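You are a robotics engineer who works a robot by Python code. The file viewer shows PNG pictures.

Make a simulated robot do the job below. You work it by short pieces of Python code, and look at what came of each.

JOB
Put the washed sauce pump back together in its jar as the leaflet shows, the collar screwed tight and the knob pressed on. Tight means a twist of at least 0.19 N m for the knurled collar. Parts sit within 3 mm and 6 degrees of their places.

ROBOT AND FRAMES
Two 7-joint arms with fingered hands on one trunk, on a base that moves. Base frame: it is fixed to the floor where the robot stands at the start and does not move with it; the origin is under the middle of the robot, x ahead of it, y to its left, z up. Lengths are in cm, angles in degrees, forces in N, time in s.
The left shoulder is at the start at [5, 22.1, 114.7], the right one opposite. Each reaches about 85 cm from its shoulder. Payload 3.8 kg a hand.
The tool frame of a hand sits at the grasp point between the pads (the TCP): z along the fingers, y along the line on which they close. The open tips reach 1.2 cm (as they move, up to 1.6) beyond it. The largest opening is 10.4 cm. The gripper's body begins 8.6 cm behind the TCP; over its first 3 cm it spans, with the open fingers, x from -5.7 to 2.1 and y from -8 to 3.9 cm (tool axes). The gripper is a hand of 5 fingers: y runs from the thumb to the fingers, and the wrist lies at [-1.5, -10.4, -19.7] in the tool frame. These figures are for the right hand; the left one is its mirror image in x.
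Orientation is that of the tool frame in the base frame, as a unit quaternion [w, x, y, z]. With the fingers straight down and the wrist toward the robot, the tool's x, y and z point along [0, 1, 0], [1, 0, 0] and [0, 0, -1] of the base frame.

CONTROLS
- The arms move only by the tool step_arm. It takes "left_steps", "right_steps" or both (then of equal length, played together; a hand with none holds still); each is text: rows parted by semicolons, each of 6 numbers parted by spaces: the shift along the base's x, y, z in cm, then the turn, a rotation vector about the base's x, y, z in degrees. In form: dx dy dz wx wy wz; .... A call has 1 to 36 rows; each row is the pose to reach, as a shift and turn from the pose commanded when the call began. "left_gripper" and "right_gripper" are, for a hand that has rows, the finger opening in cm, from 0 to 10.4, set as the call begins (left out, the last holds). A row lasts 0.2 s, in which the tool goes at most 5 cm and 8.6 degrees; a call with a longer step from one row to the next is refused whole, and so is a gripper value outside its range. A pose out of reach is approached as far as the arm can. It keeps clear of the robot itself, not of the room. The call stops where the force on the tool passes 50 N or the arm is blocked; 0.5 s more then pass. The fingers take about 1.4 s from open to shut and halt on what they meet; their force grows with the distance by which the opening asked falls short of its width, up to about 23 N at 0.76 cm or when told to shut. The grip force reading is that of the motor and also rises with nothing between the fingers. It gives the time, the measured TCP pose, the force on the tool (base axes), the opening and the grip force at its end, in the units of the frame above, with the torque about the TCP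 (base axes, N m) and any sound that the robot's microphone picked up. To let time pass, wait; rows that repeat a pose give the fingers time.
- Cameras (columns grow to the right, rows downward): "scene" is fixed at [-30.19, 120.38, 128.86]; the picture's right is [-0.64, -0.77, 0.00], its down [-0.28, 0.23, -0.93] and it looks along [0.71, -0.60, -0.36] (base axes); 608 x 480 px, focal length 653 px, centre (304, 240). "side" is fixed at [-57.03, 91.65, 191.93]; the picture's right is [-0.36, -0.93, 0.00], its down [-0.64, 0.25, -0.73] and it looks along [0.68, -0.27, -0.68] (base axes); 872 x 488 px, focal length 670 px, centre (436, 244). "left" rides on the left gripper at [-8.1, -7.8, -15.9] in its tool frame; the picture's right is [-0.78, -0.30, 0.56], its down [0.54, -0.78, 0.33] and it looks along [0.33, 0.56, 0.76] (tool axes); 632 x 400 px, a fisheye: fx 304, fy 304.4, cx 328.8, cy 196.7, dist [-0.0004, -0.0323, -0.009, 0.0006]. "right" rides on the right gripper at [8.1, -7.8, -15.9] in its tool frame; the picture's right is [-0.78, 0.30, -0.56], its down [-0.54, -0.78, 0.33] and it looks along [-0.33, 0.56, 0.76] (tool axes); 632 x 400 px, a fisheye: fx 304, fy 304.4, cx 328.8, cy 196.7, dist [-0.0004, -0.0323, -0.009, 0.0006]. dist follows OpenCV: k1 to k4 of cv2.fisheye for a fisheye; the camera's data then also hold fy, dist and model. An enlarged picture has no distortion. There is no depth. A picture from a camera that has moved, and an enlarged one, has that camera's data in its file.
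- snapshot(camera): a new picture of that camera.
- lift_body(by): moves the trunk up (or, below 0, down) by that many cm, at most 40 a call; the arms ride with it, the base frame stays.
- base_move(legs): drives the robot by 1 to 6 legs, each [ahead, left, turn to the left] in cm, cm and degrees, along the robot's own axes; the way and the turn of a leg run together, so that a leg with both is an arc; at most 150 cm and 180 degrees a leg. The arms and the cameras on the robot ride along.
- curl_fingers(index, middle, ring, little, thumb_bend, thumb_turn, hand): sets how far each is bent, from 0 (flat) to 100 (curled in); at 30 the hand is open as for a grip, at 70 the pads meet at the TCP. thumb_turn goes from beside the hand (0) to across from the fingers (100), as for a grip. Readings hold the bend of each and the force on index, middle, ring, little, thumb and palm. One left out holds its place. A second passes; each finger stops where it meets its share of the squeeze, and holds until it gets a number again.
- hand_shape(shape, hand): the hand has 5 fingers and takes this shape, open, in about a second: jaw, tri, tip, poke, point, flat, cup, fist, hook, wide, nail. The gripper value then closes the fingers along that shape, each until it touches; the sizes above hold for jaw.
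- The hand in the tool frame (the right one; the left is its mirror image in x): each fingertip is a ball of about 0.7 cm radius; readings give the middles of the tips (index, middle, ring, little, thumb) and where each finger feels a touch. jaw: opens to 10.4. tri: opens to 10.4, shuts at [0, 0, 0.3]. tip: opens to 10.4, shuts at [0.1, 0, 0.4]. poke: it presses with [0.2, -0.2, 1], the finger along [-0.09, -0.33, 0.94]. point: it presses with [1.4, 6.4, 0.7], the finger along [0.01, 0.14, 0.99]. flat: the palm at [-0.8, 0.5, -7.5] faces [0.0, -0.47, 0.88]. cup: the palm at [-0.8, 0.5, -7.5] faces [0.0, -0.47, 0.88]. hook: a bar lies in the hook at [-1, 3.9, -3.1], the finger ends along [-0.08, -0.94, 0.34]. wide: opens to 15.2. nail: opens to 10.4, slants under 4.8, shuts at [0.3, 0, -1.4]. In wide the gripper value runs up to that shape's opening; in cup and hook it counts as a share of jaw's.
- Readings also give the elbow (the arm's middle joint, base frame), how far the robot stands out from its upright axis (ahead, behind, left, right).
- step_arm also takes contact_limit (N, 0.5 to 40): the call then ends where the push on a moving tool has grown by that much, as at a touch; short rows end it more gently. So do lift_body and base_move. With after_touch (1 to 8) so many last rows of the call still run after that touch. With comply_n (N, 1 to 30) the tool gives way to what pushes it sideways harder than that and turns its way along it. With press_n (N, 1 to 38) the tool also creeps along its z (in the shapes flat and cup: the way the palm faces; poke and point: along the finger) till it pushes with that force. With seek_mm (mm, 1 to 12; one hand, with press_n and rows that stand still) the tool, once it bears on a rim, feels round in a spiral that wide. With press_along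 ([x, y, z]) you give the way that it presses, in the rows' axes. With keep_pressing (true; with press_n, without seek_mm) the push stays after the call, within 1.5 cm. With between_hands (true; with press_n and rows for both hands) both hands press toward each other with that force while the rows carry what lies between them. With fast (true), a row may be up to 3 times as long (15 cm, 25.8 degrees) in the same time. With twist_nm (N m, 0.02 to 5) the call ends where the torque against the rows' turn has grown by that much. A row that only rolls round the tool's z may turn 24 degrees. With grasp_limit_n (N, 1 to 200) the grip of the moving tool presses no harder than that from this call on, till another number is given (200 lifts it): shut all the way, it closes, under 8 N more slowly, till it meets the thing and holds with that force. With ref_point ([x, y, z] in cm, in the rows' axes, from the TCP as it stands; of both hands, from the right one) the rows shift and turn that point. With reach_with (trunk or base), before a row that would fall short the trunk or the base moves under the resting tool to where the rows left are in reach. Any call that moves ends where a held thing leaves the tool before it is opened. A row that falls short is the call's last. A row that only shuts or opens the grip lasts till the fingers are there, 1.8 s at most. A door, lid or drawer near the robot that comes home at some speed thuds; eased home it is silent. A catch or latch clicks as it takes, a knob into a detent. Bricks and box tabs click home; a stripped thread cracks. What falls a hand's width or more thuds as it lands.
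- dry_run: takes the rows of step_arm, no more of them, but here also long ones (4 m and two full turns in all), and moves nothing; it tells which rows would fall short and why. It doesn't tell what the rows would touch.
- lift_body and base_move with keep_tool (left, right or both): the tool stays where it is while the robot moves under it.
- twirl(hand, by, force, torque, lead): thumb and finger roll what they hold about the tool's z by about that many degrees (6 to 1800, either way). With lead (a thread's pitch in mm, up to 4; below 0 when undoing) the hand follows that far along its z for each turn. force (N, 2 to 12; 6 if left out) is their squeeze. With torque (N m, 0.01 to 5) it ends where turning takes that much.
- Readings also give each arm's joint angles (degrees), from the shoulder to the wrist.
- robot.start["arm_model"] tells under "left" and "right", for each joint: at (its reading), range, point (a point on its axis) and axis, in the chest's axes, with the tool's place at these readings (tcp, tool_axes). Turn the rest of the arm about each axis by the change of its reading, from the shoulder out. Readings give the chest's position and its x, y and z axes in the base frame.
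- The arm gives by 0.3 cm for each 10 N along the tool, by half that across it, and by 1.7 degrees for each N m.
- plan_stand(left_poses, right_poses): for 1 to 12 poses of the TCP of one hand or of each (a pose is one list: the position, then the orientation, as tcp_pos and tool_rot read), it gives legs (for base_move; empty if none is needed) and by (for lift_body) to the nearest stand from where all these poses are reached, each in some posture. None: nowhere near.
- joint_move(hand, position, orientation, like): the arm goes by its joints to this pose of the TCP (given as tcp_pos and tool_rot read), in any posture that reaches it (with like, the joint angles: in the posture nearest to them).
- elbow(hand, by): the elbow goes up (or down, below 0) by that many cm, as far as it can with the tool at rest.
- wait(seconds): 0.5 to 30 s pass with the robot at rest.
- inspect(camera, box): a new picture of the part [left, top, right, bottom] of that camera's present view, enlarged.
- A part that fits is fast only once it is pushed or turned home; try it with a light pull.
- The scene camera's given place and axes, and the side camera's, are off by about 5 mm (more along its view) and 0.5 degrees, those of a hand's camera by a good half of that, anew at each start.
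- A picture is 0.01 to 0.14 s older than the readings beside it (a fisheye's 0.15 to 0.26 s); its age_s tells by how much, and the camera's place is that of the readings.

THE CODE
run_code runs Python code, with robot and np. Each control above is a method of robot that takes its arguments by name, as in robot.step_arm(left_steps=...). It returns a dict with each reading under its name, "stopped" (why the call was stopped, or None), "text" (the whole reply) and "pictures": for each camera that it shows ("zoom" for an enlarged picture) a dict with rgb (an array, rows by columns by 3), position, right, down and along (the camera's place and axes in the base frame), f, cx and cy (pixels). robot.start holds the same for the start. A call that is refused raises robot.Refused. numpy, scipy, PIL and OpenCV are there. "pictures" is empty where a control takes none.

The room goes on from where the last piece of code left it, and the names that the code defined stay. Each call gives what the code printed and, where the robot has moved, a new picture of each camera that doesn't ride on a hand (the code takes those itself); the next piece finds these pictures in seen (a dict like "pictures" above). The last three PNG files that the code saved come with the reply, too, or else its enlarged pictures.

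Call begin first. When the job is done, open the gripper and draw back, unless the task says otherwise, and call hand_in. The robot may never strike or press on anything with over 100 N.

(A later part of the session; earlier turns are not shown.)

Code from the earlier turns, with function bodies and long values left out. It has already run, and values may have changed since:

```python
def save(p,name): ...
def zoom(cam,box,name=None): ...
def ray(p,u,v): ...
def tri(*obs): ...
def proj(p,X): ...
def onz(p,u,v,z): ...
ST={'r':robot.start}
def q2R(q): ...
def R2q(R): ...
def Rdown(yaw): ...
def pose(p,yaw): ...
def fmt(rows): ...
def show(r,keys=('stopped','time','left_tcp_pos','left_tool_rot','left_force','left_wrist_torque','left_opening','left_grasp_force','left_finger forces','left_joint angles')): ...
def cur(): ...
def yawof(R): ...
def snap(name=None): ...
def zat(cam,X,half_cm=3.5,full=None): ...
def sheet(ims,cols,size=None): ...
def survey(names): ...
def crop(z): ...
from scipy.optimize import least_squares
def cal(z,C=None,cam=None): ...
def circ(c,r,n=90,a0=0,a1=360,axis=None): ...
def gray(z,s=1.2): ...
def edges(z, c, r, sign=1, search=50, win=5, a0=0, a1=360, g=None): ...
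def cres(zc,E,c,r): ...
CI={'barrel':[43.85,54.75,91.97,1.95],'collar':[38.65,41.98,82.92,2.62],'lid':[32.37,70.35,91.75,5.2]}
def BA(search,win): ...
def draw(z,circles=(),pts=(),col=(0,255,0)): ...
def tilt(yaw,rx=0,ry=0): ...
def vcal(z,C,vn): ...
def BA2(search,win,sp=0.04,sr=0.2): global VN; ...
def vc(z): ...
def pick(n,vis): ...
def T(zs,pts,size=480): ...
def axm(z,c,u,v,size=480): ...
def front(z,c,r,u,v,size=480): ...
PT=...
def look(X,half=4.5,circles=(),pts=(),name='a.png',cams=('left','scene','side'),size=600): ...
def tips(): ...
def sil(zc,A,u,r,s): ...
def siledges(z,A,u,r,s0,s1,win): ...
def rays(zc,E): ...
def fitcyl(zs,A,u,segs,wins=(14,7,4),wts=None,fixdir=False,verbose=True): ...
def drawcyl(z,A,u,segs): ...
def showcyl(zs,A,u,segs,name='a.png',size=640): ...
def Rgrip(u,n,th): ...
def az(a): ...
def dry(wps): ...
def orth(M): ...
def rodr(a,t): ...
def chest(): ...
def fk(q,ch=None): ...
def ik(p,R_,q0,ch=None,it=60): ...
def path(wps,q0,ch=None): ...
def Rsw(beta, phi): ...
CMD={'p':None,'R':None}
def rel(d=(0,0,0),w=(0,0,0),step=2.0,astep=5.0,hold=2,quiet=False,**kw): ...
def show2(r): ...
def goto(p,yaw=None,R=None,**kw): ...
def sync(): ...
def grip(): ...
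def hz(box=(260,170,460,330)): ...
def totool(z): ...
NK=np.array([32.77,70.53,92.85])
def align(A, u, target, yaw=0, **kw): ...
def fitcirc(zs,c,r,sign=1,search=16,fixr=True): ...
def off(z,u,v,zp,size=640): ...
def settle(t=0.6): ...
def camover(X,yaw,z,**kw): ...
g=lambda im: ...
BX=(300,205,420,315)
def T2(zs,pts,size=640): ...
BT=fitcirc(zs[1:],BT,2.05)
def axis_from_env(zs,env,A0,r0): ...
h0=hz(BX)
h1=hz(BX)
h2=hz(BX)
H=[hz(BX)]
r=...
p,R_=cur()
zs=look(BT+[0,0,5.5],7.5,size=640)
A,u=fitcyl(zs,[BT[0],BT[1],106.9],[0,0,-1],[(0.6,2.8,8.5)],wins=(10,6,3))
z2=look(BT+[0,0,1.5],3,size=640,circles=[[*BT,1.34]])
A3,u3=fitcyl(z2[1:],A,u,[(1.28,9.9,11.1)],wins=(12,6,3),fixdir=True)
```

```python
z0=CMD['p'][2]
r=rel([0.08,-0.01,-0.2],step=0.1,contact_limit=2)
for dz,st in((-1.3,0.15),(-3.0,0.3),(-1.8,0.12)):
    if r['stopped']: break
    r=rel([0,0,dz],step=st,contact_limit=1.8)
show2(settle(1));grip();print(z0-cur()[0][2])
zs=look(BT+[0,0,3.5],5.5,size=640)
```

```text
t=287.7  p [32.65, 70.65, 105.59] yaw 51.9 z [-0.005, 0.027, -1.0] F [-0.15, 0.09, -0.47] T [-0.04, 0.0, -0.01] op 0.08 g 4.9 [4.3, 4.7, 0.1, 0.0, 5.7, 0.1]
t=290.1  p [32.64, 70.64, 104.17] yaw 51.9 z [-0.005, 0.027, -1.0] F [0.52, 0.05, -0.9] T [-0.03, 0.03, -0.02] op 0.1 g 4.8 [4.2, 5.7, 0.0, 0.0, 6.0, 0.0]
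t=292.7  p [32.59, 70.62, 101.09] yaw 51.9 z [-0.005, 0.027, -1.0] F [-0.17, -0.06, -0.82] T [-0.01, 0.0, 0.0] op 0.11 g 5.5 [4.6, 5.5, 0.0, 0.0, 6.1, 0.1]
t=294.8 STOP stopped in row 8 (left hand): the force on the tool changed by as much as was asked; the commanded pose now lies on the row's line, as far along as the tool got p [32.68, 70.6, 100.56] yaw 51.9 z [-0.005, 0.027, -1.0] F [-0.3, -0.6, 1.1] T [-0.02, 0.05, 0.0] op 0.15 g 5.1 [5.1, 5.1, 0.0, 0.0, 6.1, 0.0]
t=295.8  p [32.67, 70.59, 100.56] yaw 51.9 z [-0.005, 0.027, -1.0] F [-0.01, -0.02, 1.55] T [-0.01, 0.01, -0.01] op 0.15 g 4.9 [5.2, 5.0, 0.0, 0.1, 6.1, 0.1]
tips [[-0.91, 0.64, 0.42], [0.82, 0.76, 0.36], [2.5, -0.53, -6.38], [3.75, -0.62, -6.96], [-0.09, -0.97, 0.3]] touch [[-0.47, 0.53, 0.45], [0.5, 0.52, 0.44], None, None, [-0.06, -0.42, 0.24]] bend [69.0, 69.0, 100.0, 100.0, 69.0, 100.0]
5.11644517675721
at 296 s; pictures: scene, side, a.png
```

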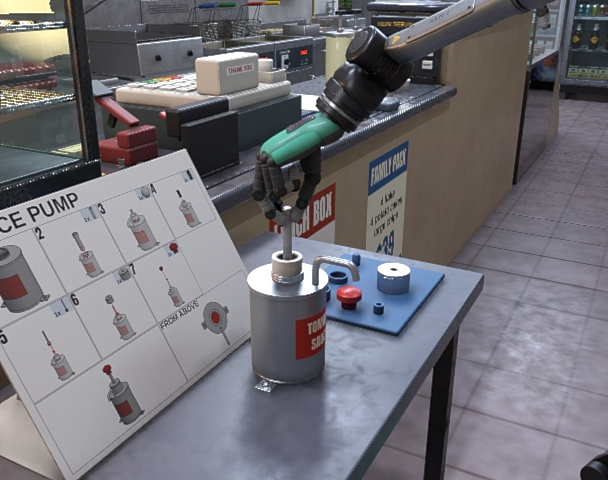

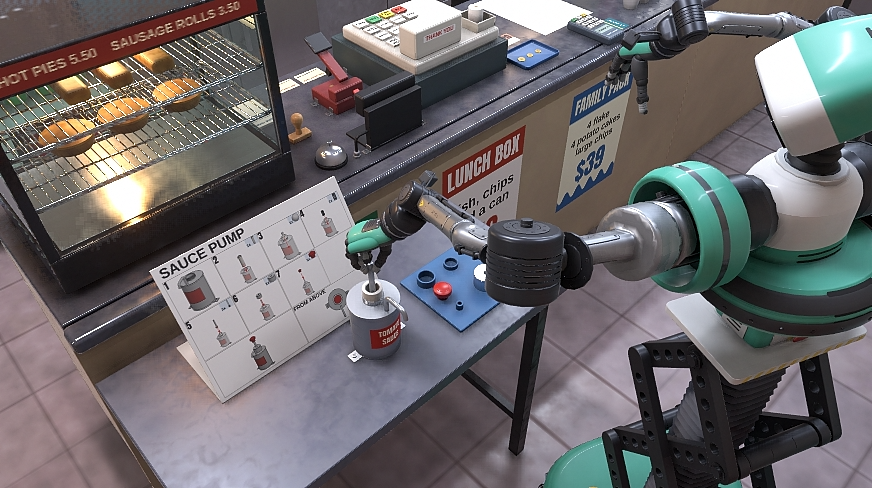

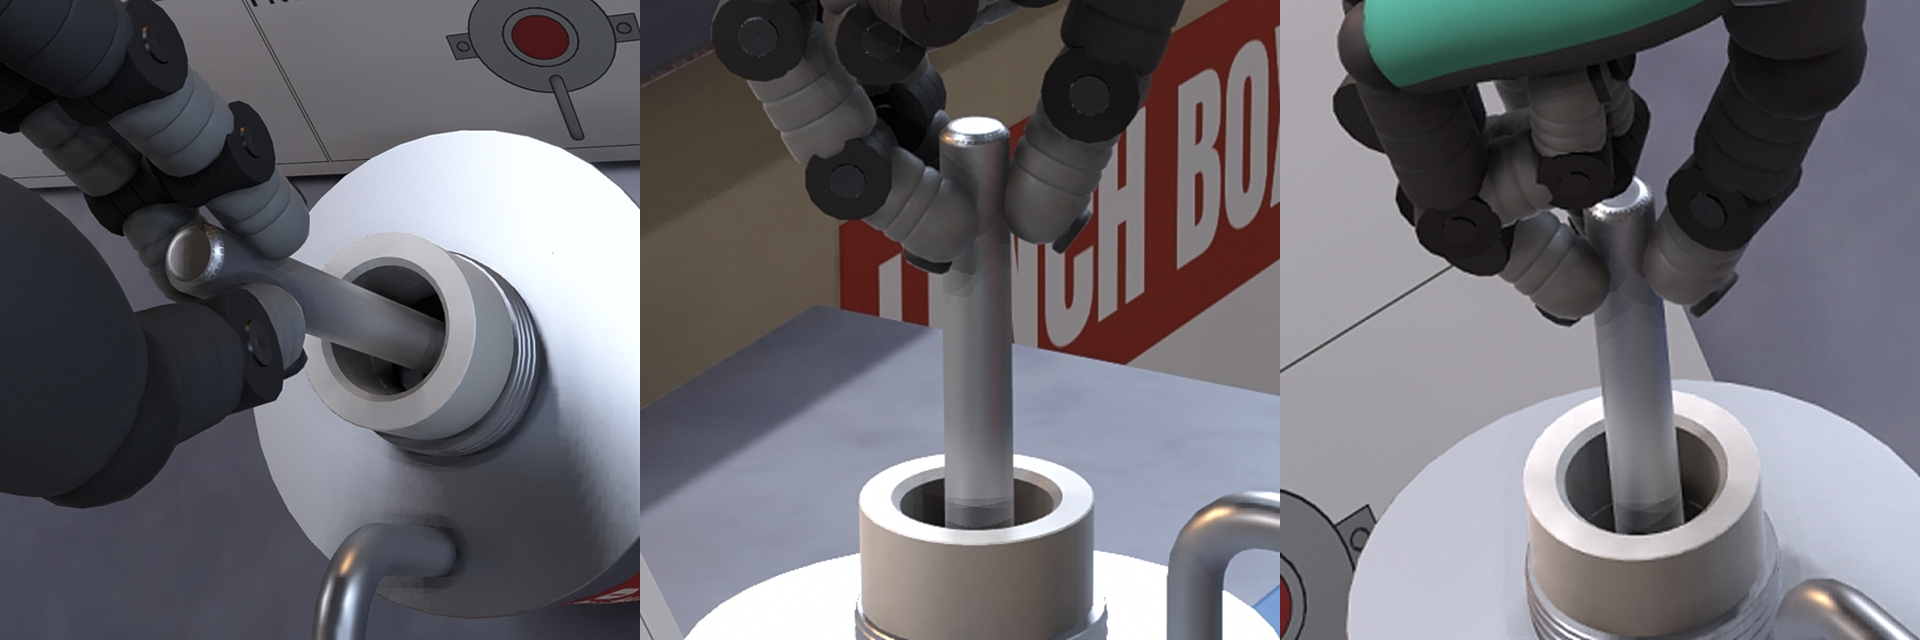

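```python
for dz in (-0.15,-0.15,0.15,0.15,0.15):
    r=rel([0,0,dz],hold=5)
    if r['left_mean force'][2]>5 and dz<0: break
```

```text
t=297.1  p [32.68, 70.58, 100.53] yaw 51.9 z [-0.005, 0.027, -1.0] F [-0.23, 0.08, 2.62] T [-0.02, -0.02, -0.04] op 0.16 g 5.0 [5.2, 5.2, 0.1, 0.0, 6.4, 0.0]
t=298.4  p [32.68, 70.57, 100.51] yaw 51.9 z [-0.005, 0.027, -1.0] F [-0.03, -0.29, 4.38] T [0.03, 0.0, 0.0] op 0.19 g 4.5 [5.2, 5.5, 0.0, 0.0, 6.6, 0.0]
t=299.7  p [32.68, 70.56, 100.52] yaw 51.9 z [-0.005, 0.027, -1.0] F [-0.16, 0.02, 3.48] T [-0.01, -0.04, 0.0] op 0.19 g 5.4 [5.0, 5.8, 0.1, 0.0, 6.6, 0.0]
t=301.0  p [32.68, 70.56, 100.54] yaw 52.1 z [-0.005, 0.027, -1.0] F [0.03, 0.18, 1.6] T [0.01, -0.01, -0.03] op 0.19 g 5.2 [4.9, 5.6, 0.0, 0.0, 6.3, 0.0]
t=302.3  p [32.69, 70.63, 100.7] yaw 52.1 z [-0.005, 0.027, -1.0] F [0.14, -0.02, -0.28] T [0.02, 0.0, -0.03] op 0.19 g 4.7 [4.7, 5.5, 0.0, 0.0, 6.0, 0.0]
at 302 s; pictures: scene, side
```

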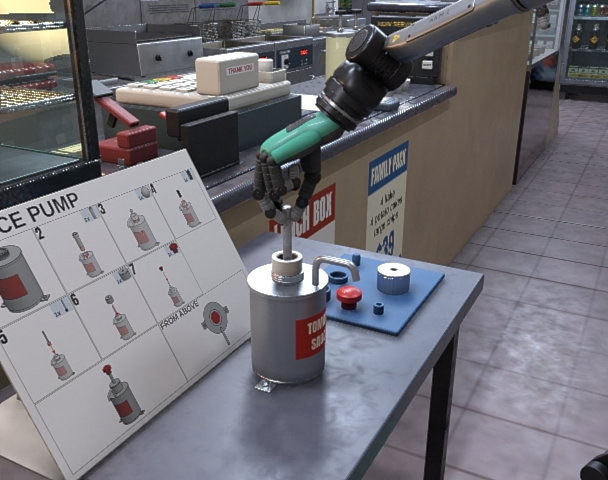

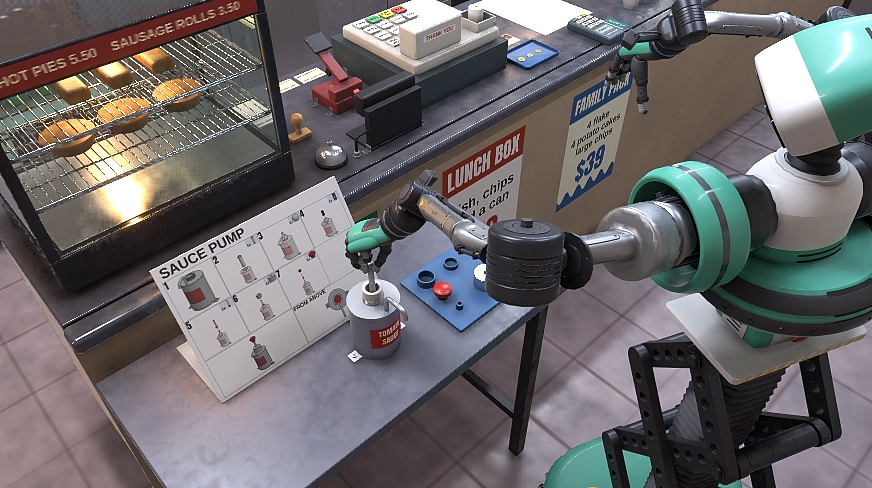

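```python
rel([0,0,-0.05],left_gripper=1.0,hold=3);rel(left_gripper=2.2)
rel([0,0,4.5],step=1.0);goto([36,62,106],60);settle()
zs=look(BT+[0,0,3.5],5,size=640)
A,u=fitcyl(zs,[BT[0],BT[1],101.9],[0,0,-1],[(0.6,0.6,5.5)],wins=(14,6,3))
showcyl(zs,A,u,[(0.6,0.2,7)])
print(fitcirc(zs[1:],BT,2.05))
```

```text
t=304.2  p [32.7, 70.64, 100.67] yaw 52.1 z [-0.005, 0.027, -1.0] F [0.13, 0.08, 0.0] T [0.01, 0.01, 0.01] op 0.97 g 0.0 [0.0, 0.1, 0.1, 0.1, 0.1, 0.1]
t=305.2  p [32.7, 70.64, 100.67] yaw 52.1 z [-0.005, 0.027, -1.0] F [-0.16, -0.26, 0.12] T [0.01, 0.01, 0.01] op 2.18 g 0.1 [0.0, 0.0, 0.1, 0.1, 0.0, 0.1]
t=307.3  p [32.79, 70.6, 105.06] yaw 52.1 z [-0.005, 0.027, -1.0] F [0.21, 0.33, 0.06] T [0.0, 0.0, 0.0] op 2.18 g 0.1 [0.1, 0.0, 0.0, 0.0, 0.1, 0.0]
t=309.4  p [36.03, 61.97, 106.1] yaw 60.0 z [0.002, -0.001, -1.0] F [-0.42, -0.16, 0.15] T [0.02, -0.03, 0.0] op 2.18 g 0.1 [0.0, 0.0, 0.0, 0.0, 0.0, 0.1]
A [ 32.676  70.561 101.9  ] u [ 0.012   0.0013 -0.9999] [(30, 0.008), (40, 0.028), (48, 0.007)]
circle [32.86  70.554 94.904  2.05 ] [(82, 0.009), (82, 0.007)]
[32.85998649 70.55382696 94.9035289 ]
at 310 s; pictures: scene, side, a.png
```

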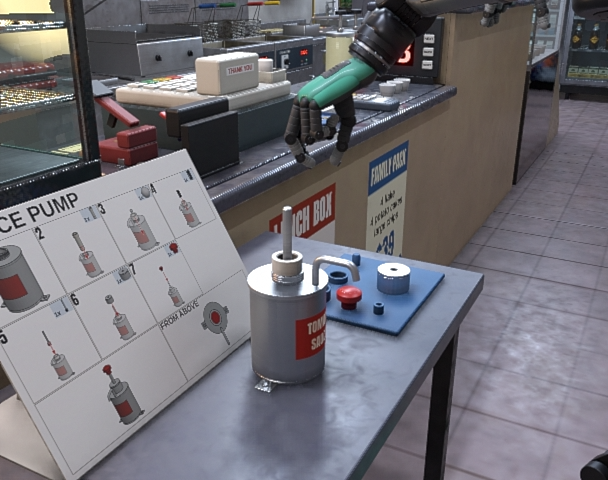

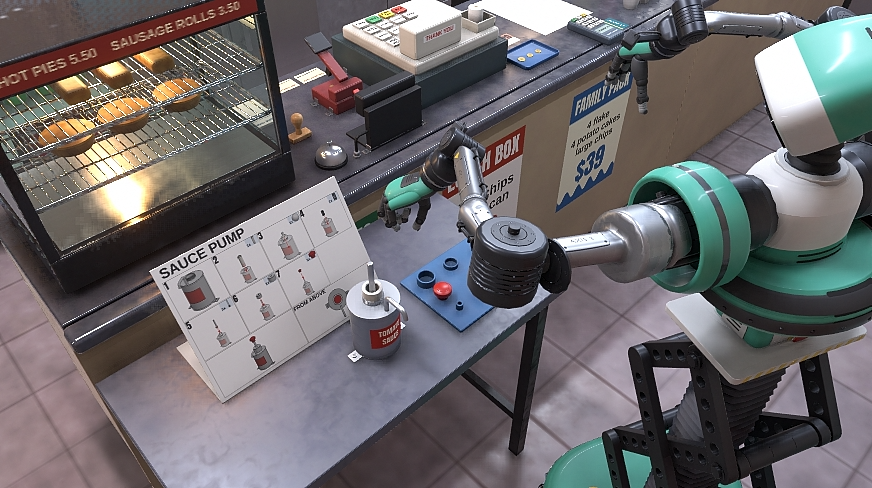

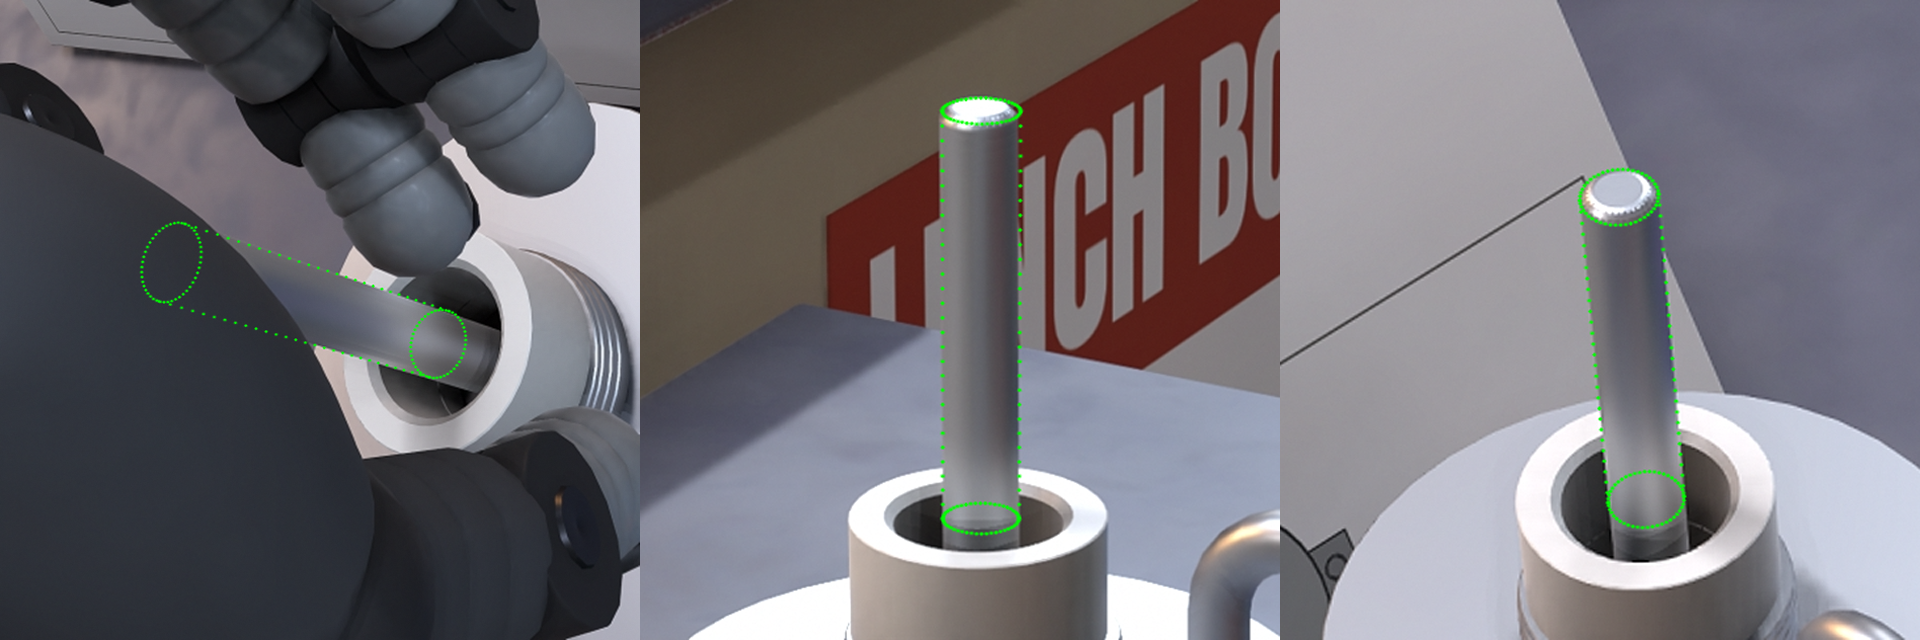

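```python
ROD=np.array([32.72,70.56,101.85]);cl=PT['collar']
wp=[(cl+[0,0,10],Rdown(72)),(cl+[0,0,-0.5],Rdown(72)),(cl+[0,0,15],Rdown(72)),([36,60,106],Rdown(72)),(NK+[0,0,13],Rdown(72)),(NK+[0,0,2],Rdown(72)),(NK+[0,0,2],Rdown(110)),(NK+[0,0,2],Rdown(135)),(NK+[0,0,2],Rdown(152))]
path(wp,ST['r']['left_joint angles']);dry(wp)
goto([39.3,45,95],65,left_gripper=7.4);goto(cl+[0,0,3.5],65)
tg=np.array([cl[0],cl[1],81.65])-Rdown(65).apply([0,0.03,0.38])
goto(tg,65,step=0.5,contact_limit=3);show2(settle());grip();print(ST['r']['left_joint angles'])
zs=look(cl+[0,0,-1],5.5,size=640,circles=[CI['collar']],pts=tips()[[0,1,4]])
def fitxy(z,c,r,sign=1,search=20,a0=0,a1=360):
    c=np.array(c,float)
    for s_,w_ in((search,6),(0,4)):
        zc=cal(z);E=edges(z,c,r,sign,s_,w_,a0,a1)
        s=least_squares(lambda x:cres(zc,E,[x[0],x[1],c[2]],r),c[:2],loss='cauchy',f_scale=0.02);c[:2]=s.x
    print('xy',c.round(3),len(E),np.median(np.abs(s.fun)).round(3),'tool',z['R'].inv().apply(c-z['tcp']).round(3));return c
c=fitxy(zs[0],cl,2.78)
```

```text
[39.3 42.1 92.6] [  70.   65.  -87.  118.   43. -102.  126.] err 0.00 margin 13 elbow [ 14.  57. 119.]
[39.3 42.1 82.1] [ 53.  58. -83. 106.  32. -93. 128.] err 0.00 margin 22 elbow [ 14.  55. 114.]
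[39.3 42.1 97.6] [  91.   66. -101.  121.   53. -102.  127.] err 0.00 margin 13 elbow [ 14.  58. 124.]
[ 36  60 106] [ 83.  95. -80. 119.  54. -94.  95.] err 0.00 margin 21 elbow [  0.  61. 125.]
[ 32.8  70.5 105.8] [ 71. 105. -72. 109.  58. -79.  82.] err 0.00 margin 35 elbow [ -5.  61. 128.]
[32.8 70.5 94.8] [ 59. 101. -78. 106.  50. -65.  95.] err 0.00 margin 38 elbow [ -2.  61. 127.]
[32.8 70.5 94.8] [ 59.  88. -73.  95.  55. -93. 121.] err 0.00 margin 22 elbow [  3.  61. 124.]
[32.8 70.5 94.8] [  75.   80.  -86.   82.   64. -103.  137.] err 0.00 margin 12 elbow [  7.  60. 123.]
[32.8 70.5 94.8] [  87.   75. -101.   72.   75. -106.  149.] err 0.00 margin 9 elbow [ 10.  59. 123.]
every row is in reach
left fingertips at the last pose, as now bent (base frame): [[31.5, 72.2, 94.4], [30.7, 70.7, 94.4], [32.1, 68.0, 100.4], [31.7, 67.0, 101.0], [34.4, 69.6, 94.5]]
t=313.3  p [39.33, 45.0, 95.03] yaw 64.6 z [0.0, 0.002, -1.0] F [0.08, 0.57, -0.35] T [-0.03, 0.0, 0.0] op 7.42 g 0.1 [0.0, 0.0, 0.0, 0.0, 0.0, 0.0]
t=315.4  p [39.34, 42.21, 86.24] yaw 65.0 z [-0.002, 0.002, -1.0] F [-0.24, -0.19, -0.05] T [0.02, 0.01, 0.01] op 7.42 g 0.1 [0.0, 0.0, 0.0, 0.0, 0.0, 0.0]
t=317.8  p [39.12, 42.11, 82.04] yaw 65.0 z [-0.002, 0.002, -1.0] F [0.27, -0.21, -0.4] T [-0.03, -0.01, -0.02] op 7.42 g 0.1 [0.0, 0.0, 0.1, 0.1, 0.0, 0.0]
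t=318.4  p [39.12, 42.08, 82.05] yaw 65.0 z [-0.002, 0.002, -1.0] F [0.26, -0.3, 0.18] T [-0.01, 0.01, 0.02] op 7.42 g 0.1 [0.1, 0.0, 0.0, 0.0, 0.0, 0.0]
tips [[-0.91, 4.42, 0.35], [0.86, 4.36, 0.46], [2.48, -0.72, -5.65], [3.55, -0.73, -6.24], [-0.1, -4.48, 0.32]] touch None bend [42.0, 42.0, 95.0, 96.0, 41.0, 99.0]
[32.8, 56.1, -59.5, 108.4, 20.2, -93.9, 114.4]
xy [39.301 42.166 82.62 ] 64 0.008 tool [-0.127  0.155 -0.57 ]
at 318 s; pictures: scene, side, a.png
```

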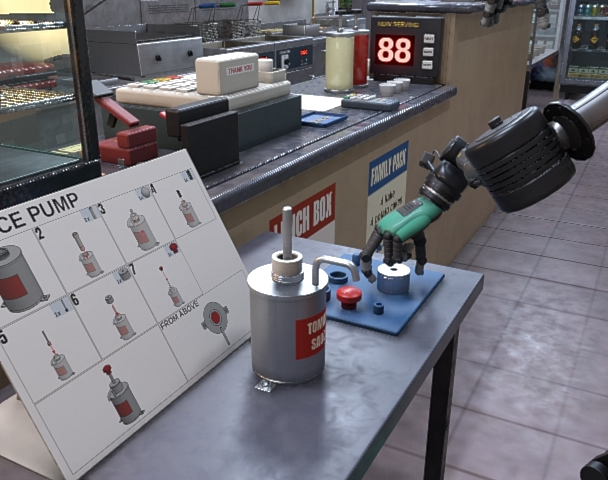

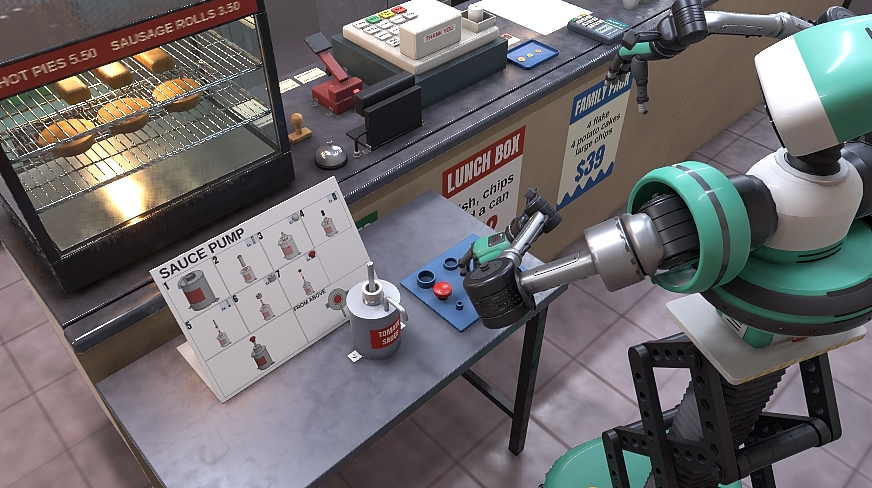

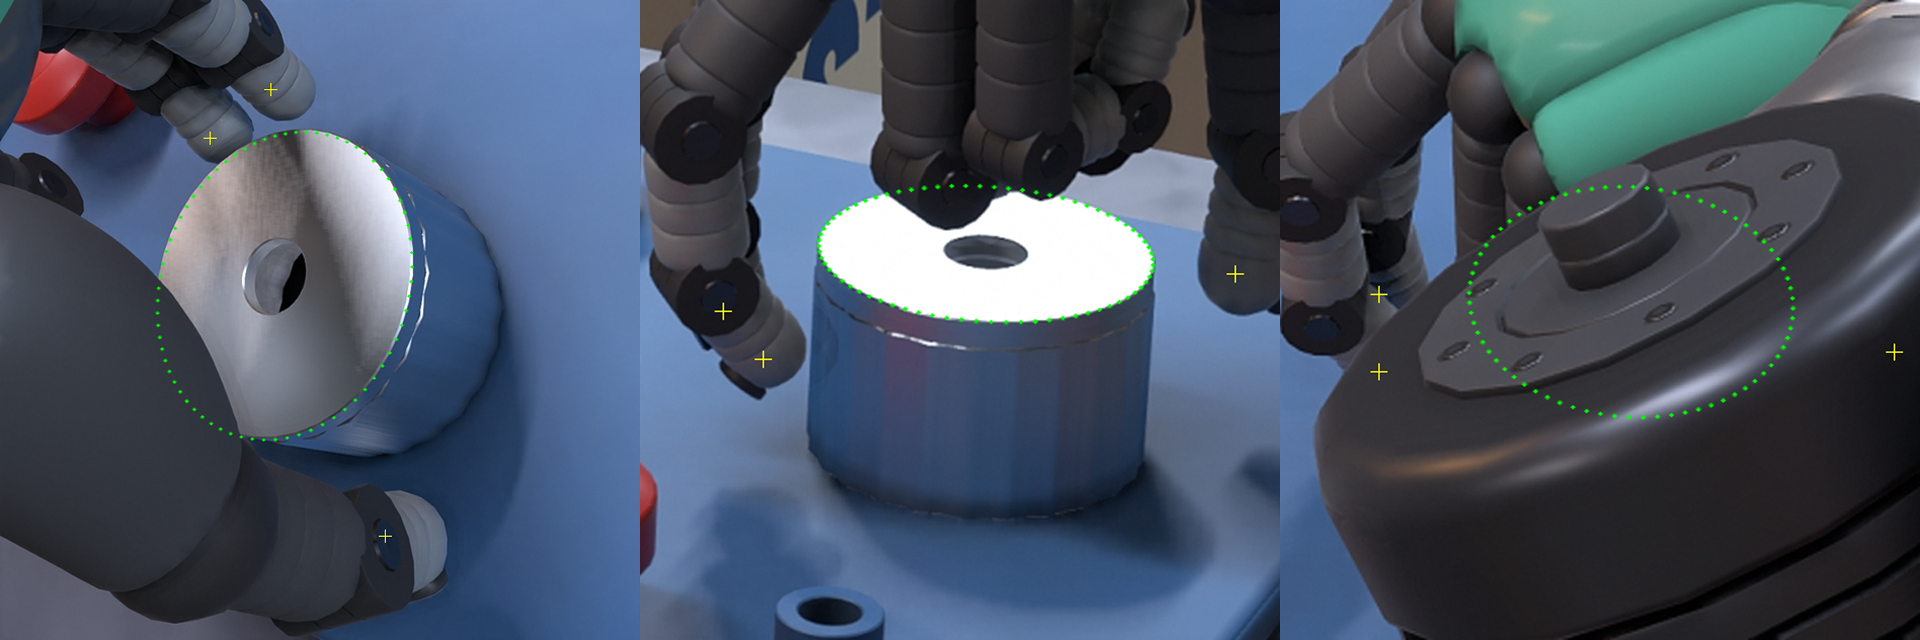

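```python
rel(cur()[1].apply([-0.09,0.13,0.15]),hold=4,left_gripper=6.3);settle()
BX=(255,170,435,335)
c=fitxy(hz(BX),cl,2.78)
rel(left_gripper=0,grasp_limit_n=6,hold=6);settle();grip()
h0=hz(BX)
rel([0,0,0.4],step=0.15);settle();grip();h1=hz(BX)
show2(settle(6));rel([-1.5,0,0],step=0.75);rel([1.5,0,0],step=0.75);settle();grip();h2=hz(BX)
save(sheet([h0,h1,h2],3),'b.png')
for h in (h0,h1,h2): fitxy(h,[cl[0],cl[1],h['tcp'][2]+0.72],2.78)
```

```text
t=319.6  p [39.31, 42.09, 81.88] yaw 65.0 z [-0.002, 0.002, -1.0] F [0.26, -0.04, -0.01] T [0.03, 0.01, 0.03] op 6.2 g 0.0 [0.1, 0.1, 0.1, 0.0, 0.0, 0.0]
xy [39.192 42.296 82.62 ] 62 0.024 tool [ 0.195  0.138 -0.739]
t=322.2  p [39.31, 42.09, 81.88] yaw 65.0 z [-0.002, 0.002, -1.0] F [0.11, 0.01, -0.12] T [0.02, -0.01, 0.01] op 4.87 g 5.8 [2.2, 3.4, 0.1, 0.0, 5.7, 0.0]
tips [[-0.9, 2.92, 0.38], [0.92, 3.11, 0.39], [2.51, -0.51, -6.43], [3.71, -0.69, -6.99], [0.0, -3.45, 0.29]] touch [[-0.61, 2.45, 0.35], [0.78, 2.53, 0.37], None, None, [-0.03, -2.89, 0.3]] bend [52.0, 51.0, 100.0, 100.0, 51.0, 100.0]
t=323.9  p [39.33, 42.21, 82.22] yaw 65.0 z [-0.002, 0.002, -1.0] F [-0.61, 0.09, -0.68] T [0.01, 0.02, -0.01] op 4.89 g 6.1 [2.6, 3.5, 0.0, 0.0, 6.1, 0.0]
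tips [[-0.9, 2.92, 0.38], [0.92, 3.11, 0.39], [2.51, -0.51, -6.43], [3.71, -0.69, -6.99], [-0.12, -3.35, 0.27]] touch [[-0.73, 2.5, 0.43], [0.8, 2.59, 0.44], None, None, [0.05, -2.74, 0.34]] bend [52.0, 51.0, 100.0, 100.0, 51.0, 100.0]
t=330.5  p [39.39, 42.1, 82.18] yaw 65.0 z [-0.002, 0.002, -1.0] F [0.0, 0.08, -0.75] T [0.0, 0.01, -0.04] op 4.91 g 6.4 [3.3, 3.4, 0.0, 0.1, 6.6, 0.1]
t=331.5  p [37.79, 41.96, 82.31] yaw 65.0 z [-0.003, -0.003, -1.0] F [-0.39, -0.08, -0.81] T [-0.03, 0.0, 0.02] op 4.91 g 6.0 [3.2, 3.5, 0.0, 0.1, 6.6, 0.1]
t=332.3  p [39.33, 42.05, 82.24] yaw 65.0 z [-0.005, -0.005, -1.0] F [0.29, 0.31, -0.77] T [0.01, -0.02, -0.03] op 4.91 g 6.2 [3.3, 3.4, 0.0, 0.0, 6.6, 0.0]
tips [[-0.9, 2.92, 0.38], [0.92, 3.11, 0.39], [2.51, -0.51, -6.43], [3.71, -0.54, -7.06], [0.05, -3.39, 0.32]] touch [[-0.67, 2.42, 0.44], [0.79, 2.56, 0.4], None, None, [0.03, -2.9, 0.25]] bend [53.0, 51.0, 100.0, 100.0, 51.0, 100.0]
xy [39.115 42.105 82.6  ] 48 0.012 tool [ 0.185 -0.067 -0.72 ]
xy [39.222 41.91  82.91 ] 51 0.015 tool [ 0.074 -0.242 -0.72 ]
xy [39.161 42.009 82.98 ] 50 0.01 tool [ 0.145 -0.119 -0.719]
at 333 s; pictures: scene, side, b.png
```

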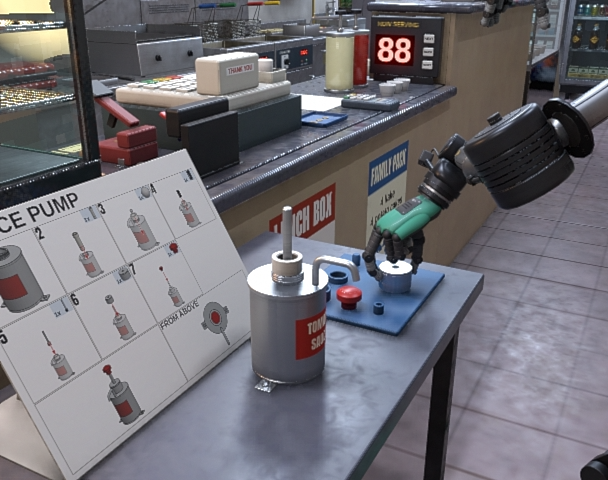

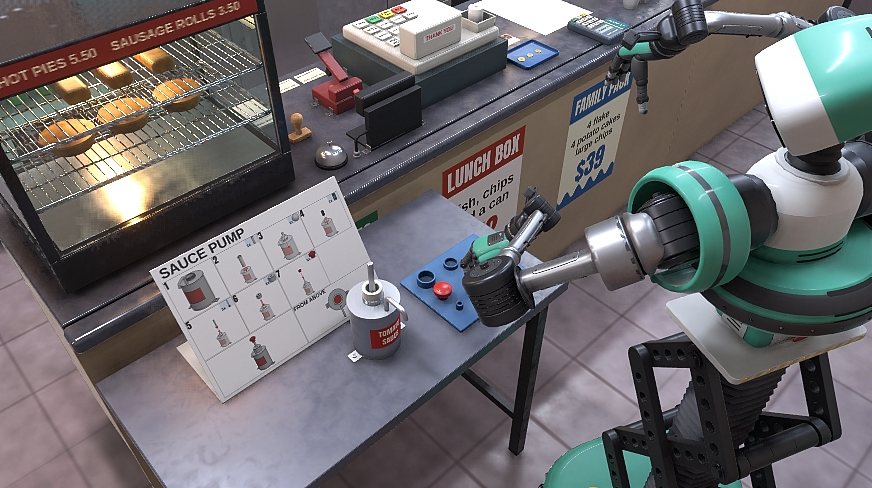

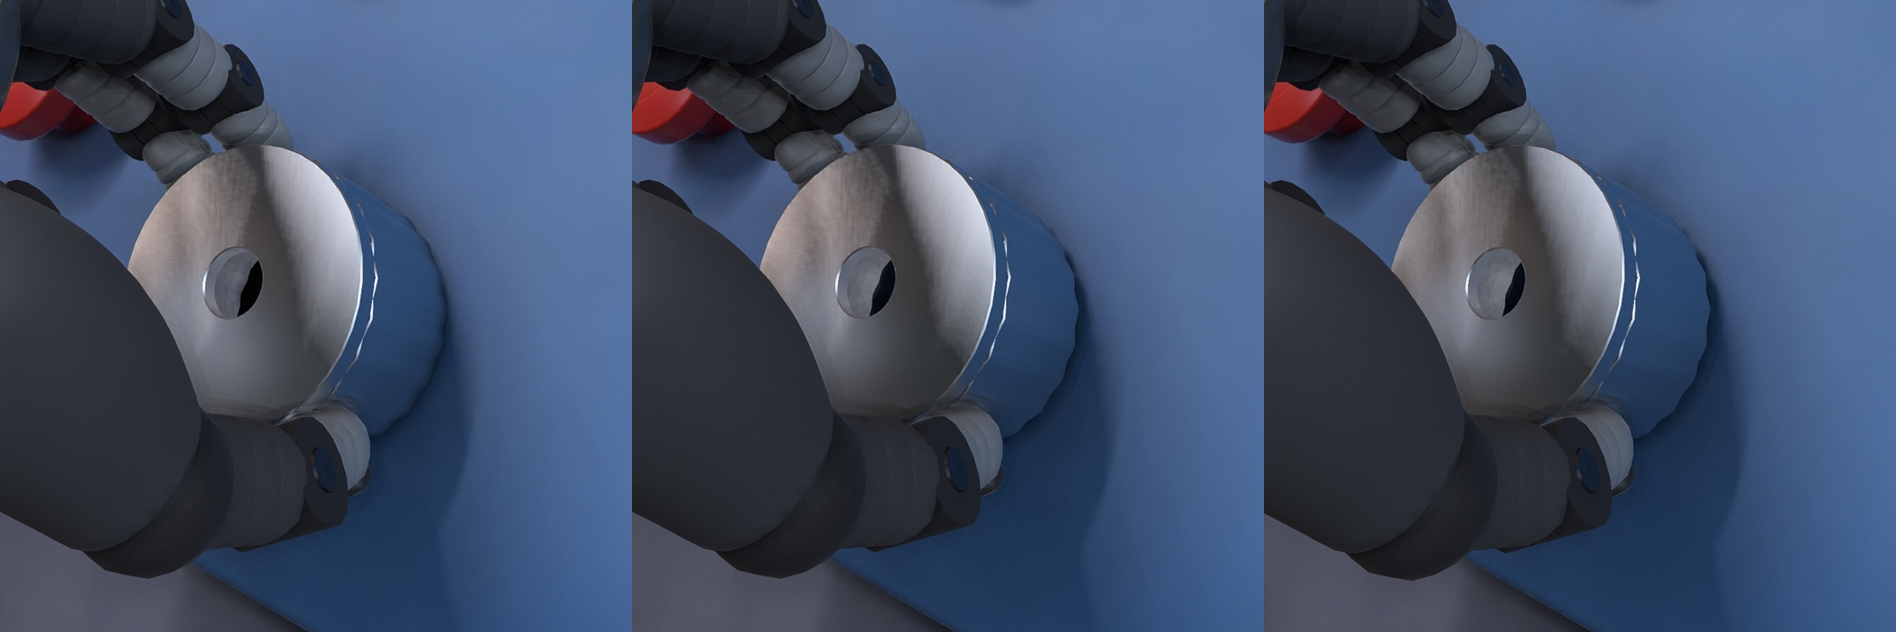

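```python
r=rel([0,0,5],step=1.0,hold=0)
if not r['stopped']: r=goto([38.5,54,99],step=1.3,hold=0)
H=[hz(BX)]
if not r['stopped']: r=goto([36,62,105.8],step=1.3,hold=0)
H.append(hz(BX))
if not r['stopped']: r=goto([ROD[0]+0.15,ROD[1]+0.05,105.6],65,step=1.1)
settle();grip();H.append(hz(BX));save(sheet(H,3),'b.png')
zs=look(ROD+[0,0,1.5],5,size=640,pts=[ROD],circles=[[ROD[0],ROD[1],106.35,2.78]])
```

```text
t=334.9  p [39.32, 42.04, 87.19] yaw 65.2 z [-0.003, -0.003, -1.0] F [-0.6, 0.3, -0.2] T [-0.03, -0.02, 0.01] op 4.91 g 6.1 [3.2, 3.4, 0.0, 0.0, 6.6, 0.0]
t=338.5  p [38.47, 54.18, 98.99] yaw 65.0 z [-0.003, -0.005, -1.0] F [-0.4, -0.5, -0.8] T [0.02, 0.01, -0.01] op 4.85 g 6.2 [2.4, 3.4, 0.0, 0.0, 5.9, 0.1]
t=341.2  p [36.01, 61.94, 105.87] yaw 64.9 z [-0.003, -0.005, -1.0] F [-0.2, -0.5, -0.3] T [0.0, 0.04, -0.01] op 4.82 g 6.4 [2.7, 3.4, 0.0, 0.0, 6.1, 0.0]
t=344.1  p [32.95, 70.63, 105.56] yaw 65.0 z [0.002, -0.002, -1.0] F [-0.25, 0.17, -0.55] T [-0.02, 0.03, 0.02] op 4.82 g 5.3 [2.7, 3.4, 0.1, 0.0, 6.1, 0.0]
tips [[-0.9, 2.92, 0.38], [0.92, 3.11, 0.39], [2.51, -0.51, -6.43], [3.71, -0.54, -7.06], [0.05, -3.39, 0.32]] touch [[-0.73, 2.5, 0.4], [0.78, 2.59, 0.39], None, None, [0.03, -2.96, 0.29]] bend [52.0, 51.0, 100.0, 100.0, 51.0, 100.0]
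at 345 s; pictures: scene, side, b.png, a.png
```

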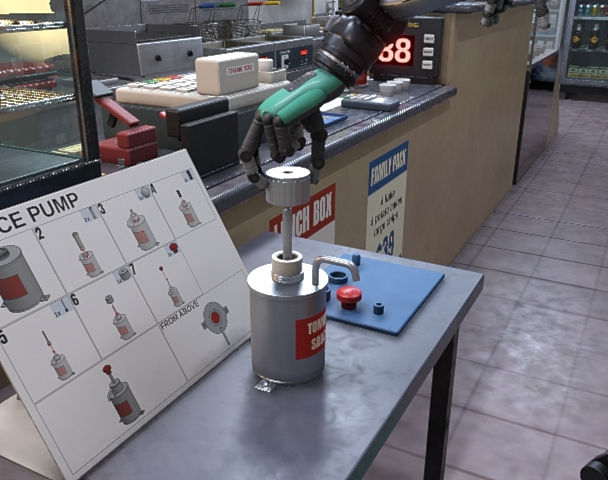

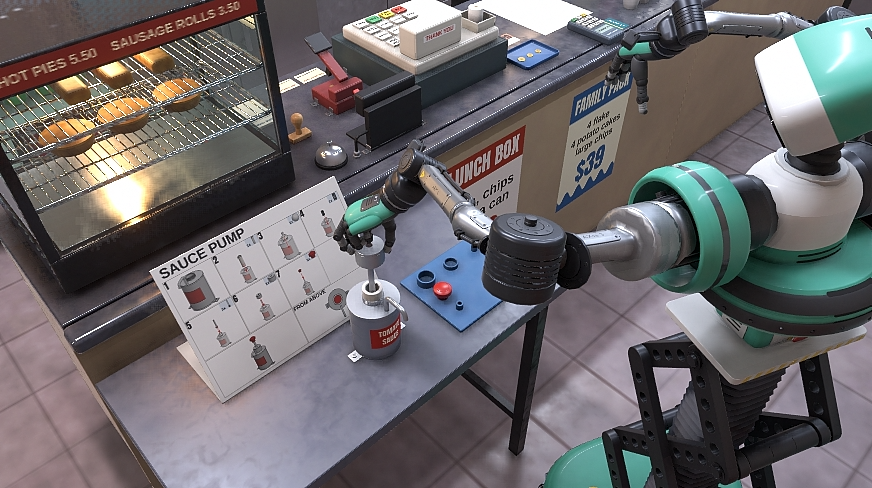

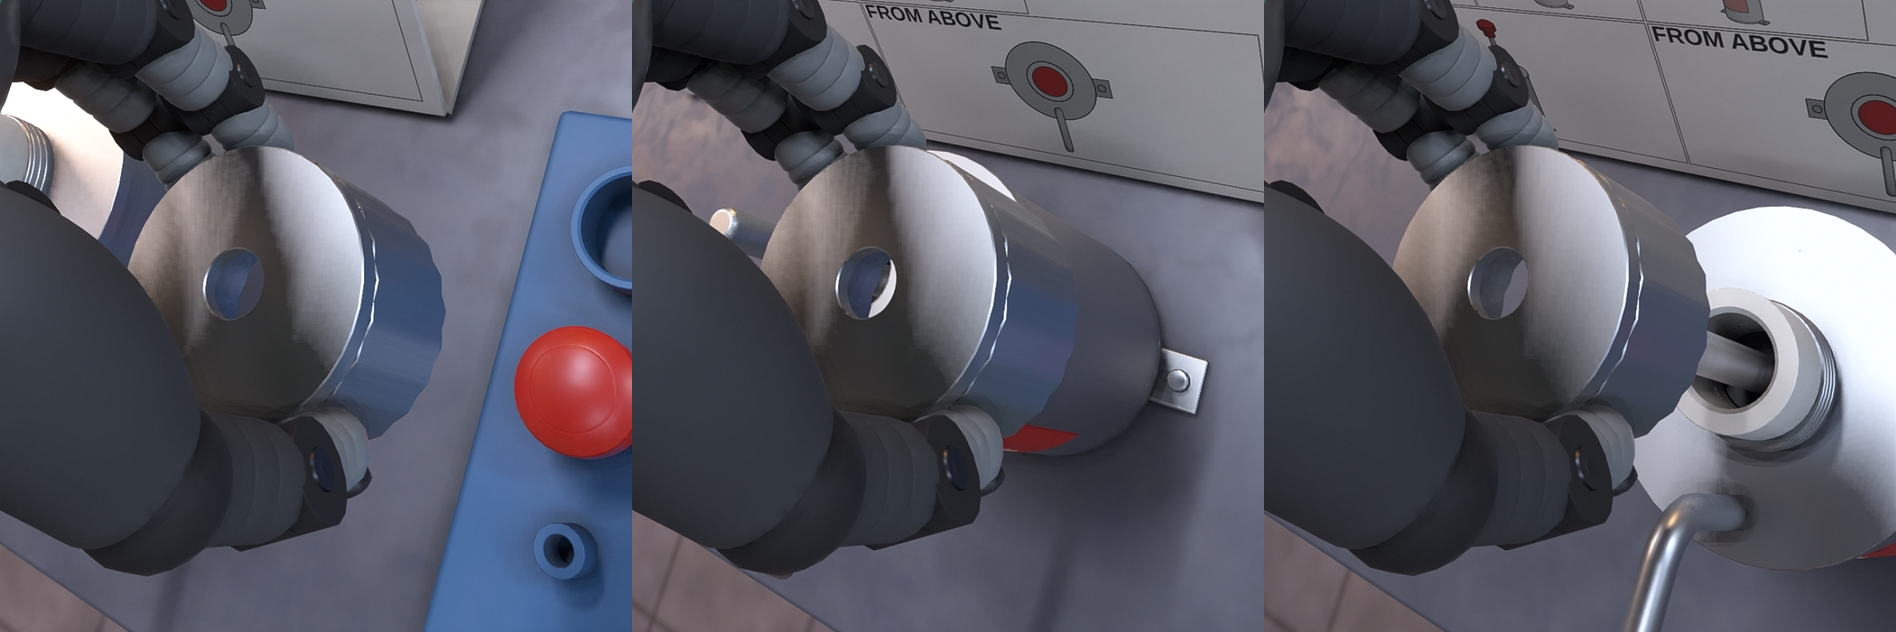

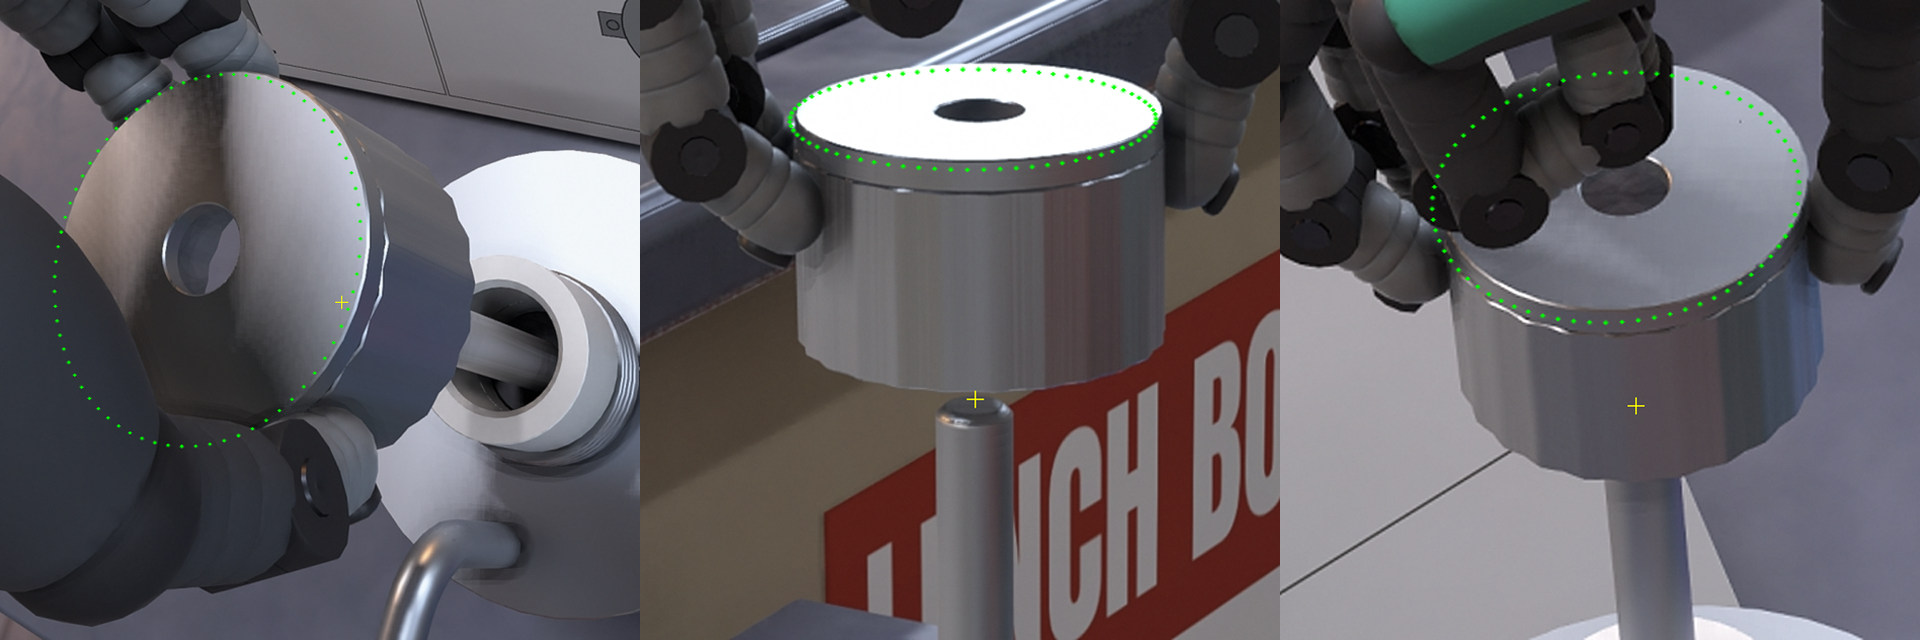

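```python
c,e=T2(zs,[(202,249),(979,110),(1626,186)]);c2,e2=T2(zs,[None,(979,110),(1626,186)]);print(c,e,c2,e2)
Ar,ur=fitcyl([zat('scene',BT+[0,0,3.5],5),zat('side',BT+[0,0,2],5)],[32.72,70.56,101.75],[0,0,-1],[(0.6,2.5,5.5)],wins=(8,5,3))
ROD=np.array([32.70,70.56,101.75])
c=(c+c2)/2
d=ROD-c;d[2]=102.55-c[2];print(d)
rel([d[0],d[1],0]);rel([0,0,d[2]],step=0.3,contact_limit=2);settle()
zs=look(ROD+[0,0,0.5],3.5,size=640,pts=[ROD],circles=[[ROD[0],ROD[1],102.55,0.71]])
```

```text
[ 32.81  70.39 106.42] [0.04, 0.02, 0.03] [ 32.79  70.37 106.42] [0.01, 0.01]
A [ 32.783  70.529 101.75 ] u [ 0.0016  0.0028 -1.    ] [(42, 0.005), (49, 0.005)]
[-0.1   0.18 -3.87]
t=345.4  p [32.84, 70.84, 105.63] yaw 65.0 z [0.002, -0.002, -1.0] F [-0.34, 0.26, -0.84] T [-0.01, -0.02, -0.01] op 4.82 g 6.3 [2.7, 3.4, 0.0, 0.1, 6.1, 0.0]
t=348.6  p [32.85, 70.82, 101.72] yaw 65.0 z [0.002, -0.002, -1.0] F [-0.57, -0.18, -0.8] T [0.0, 0.01, -0.01] op 4.77 g 6.7 [2.9, 3.0, 0.1, 0.0, 5.8, 0.0]
at 349 s; pictures: scene, side, a.png
```

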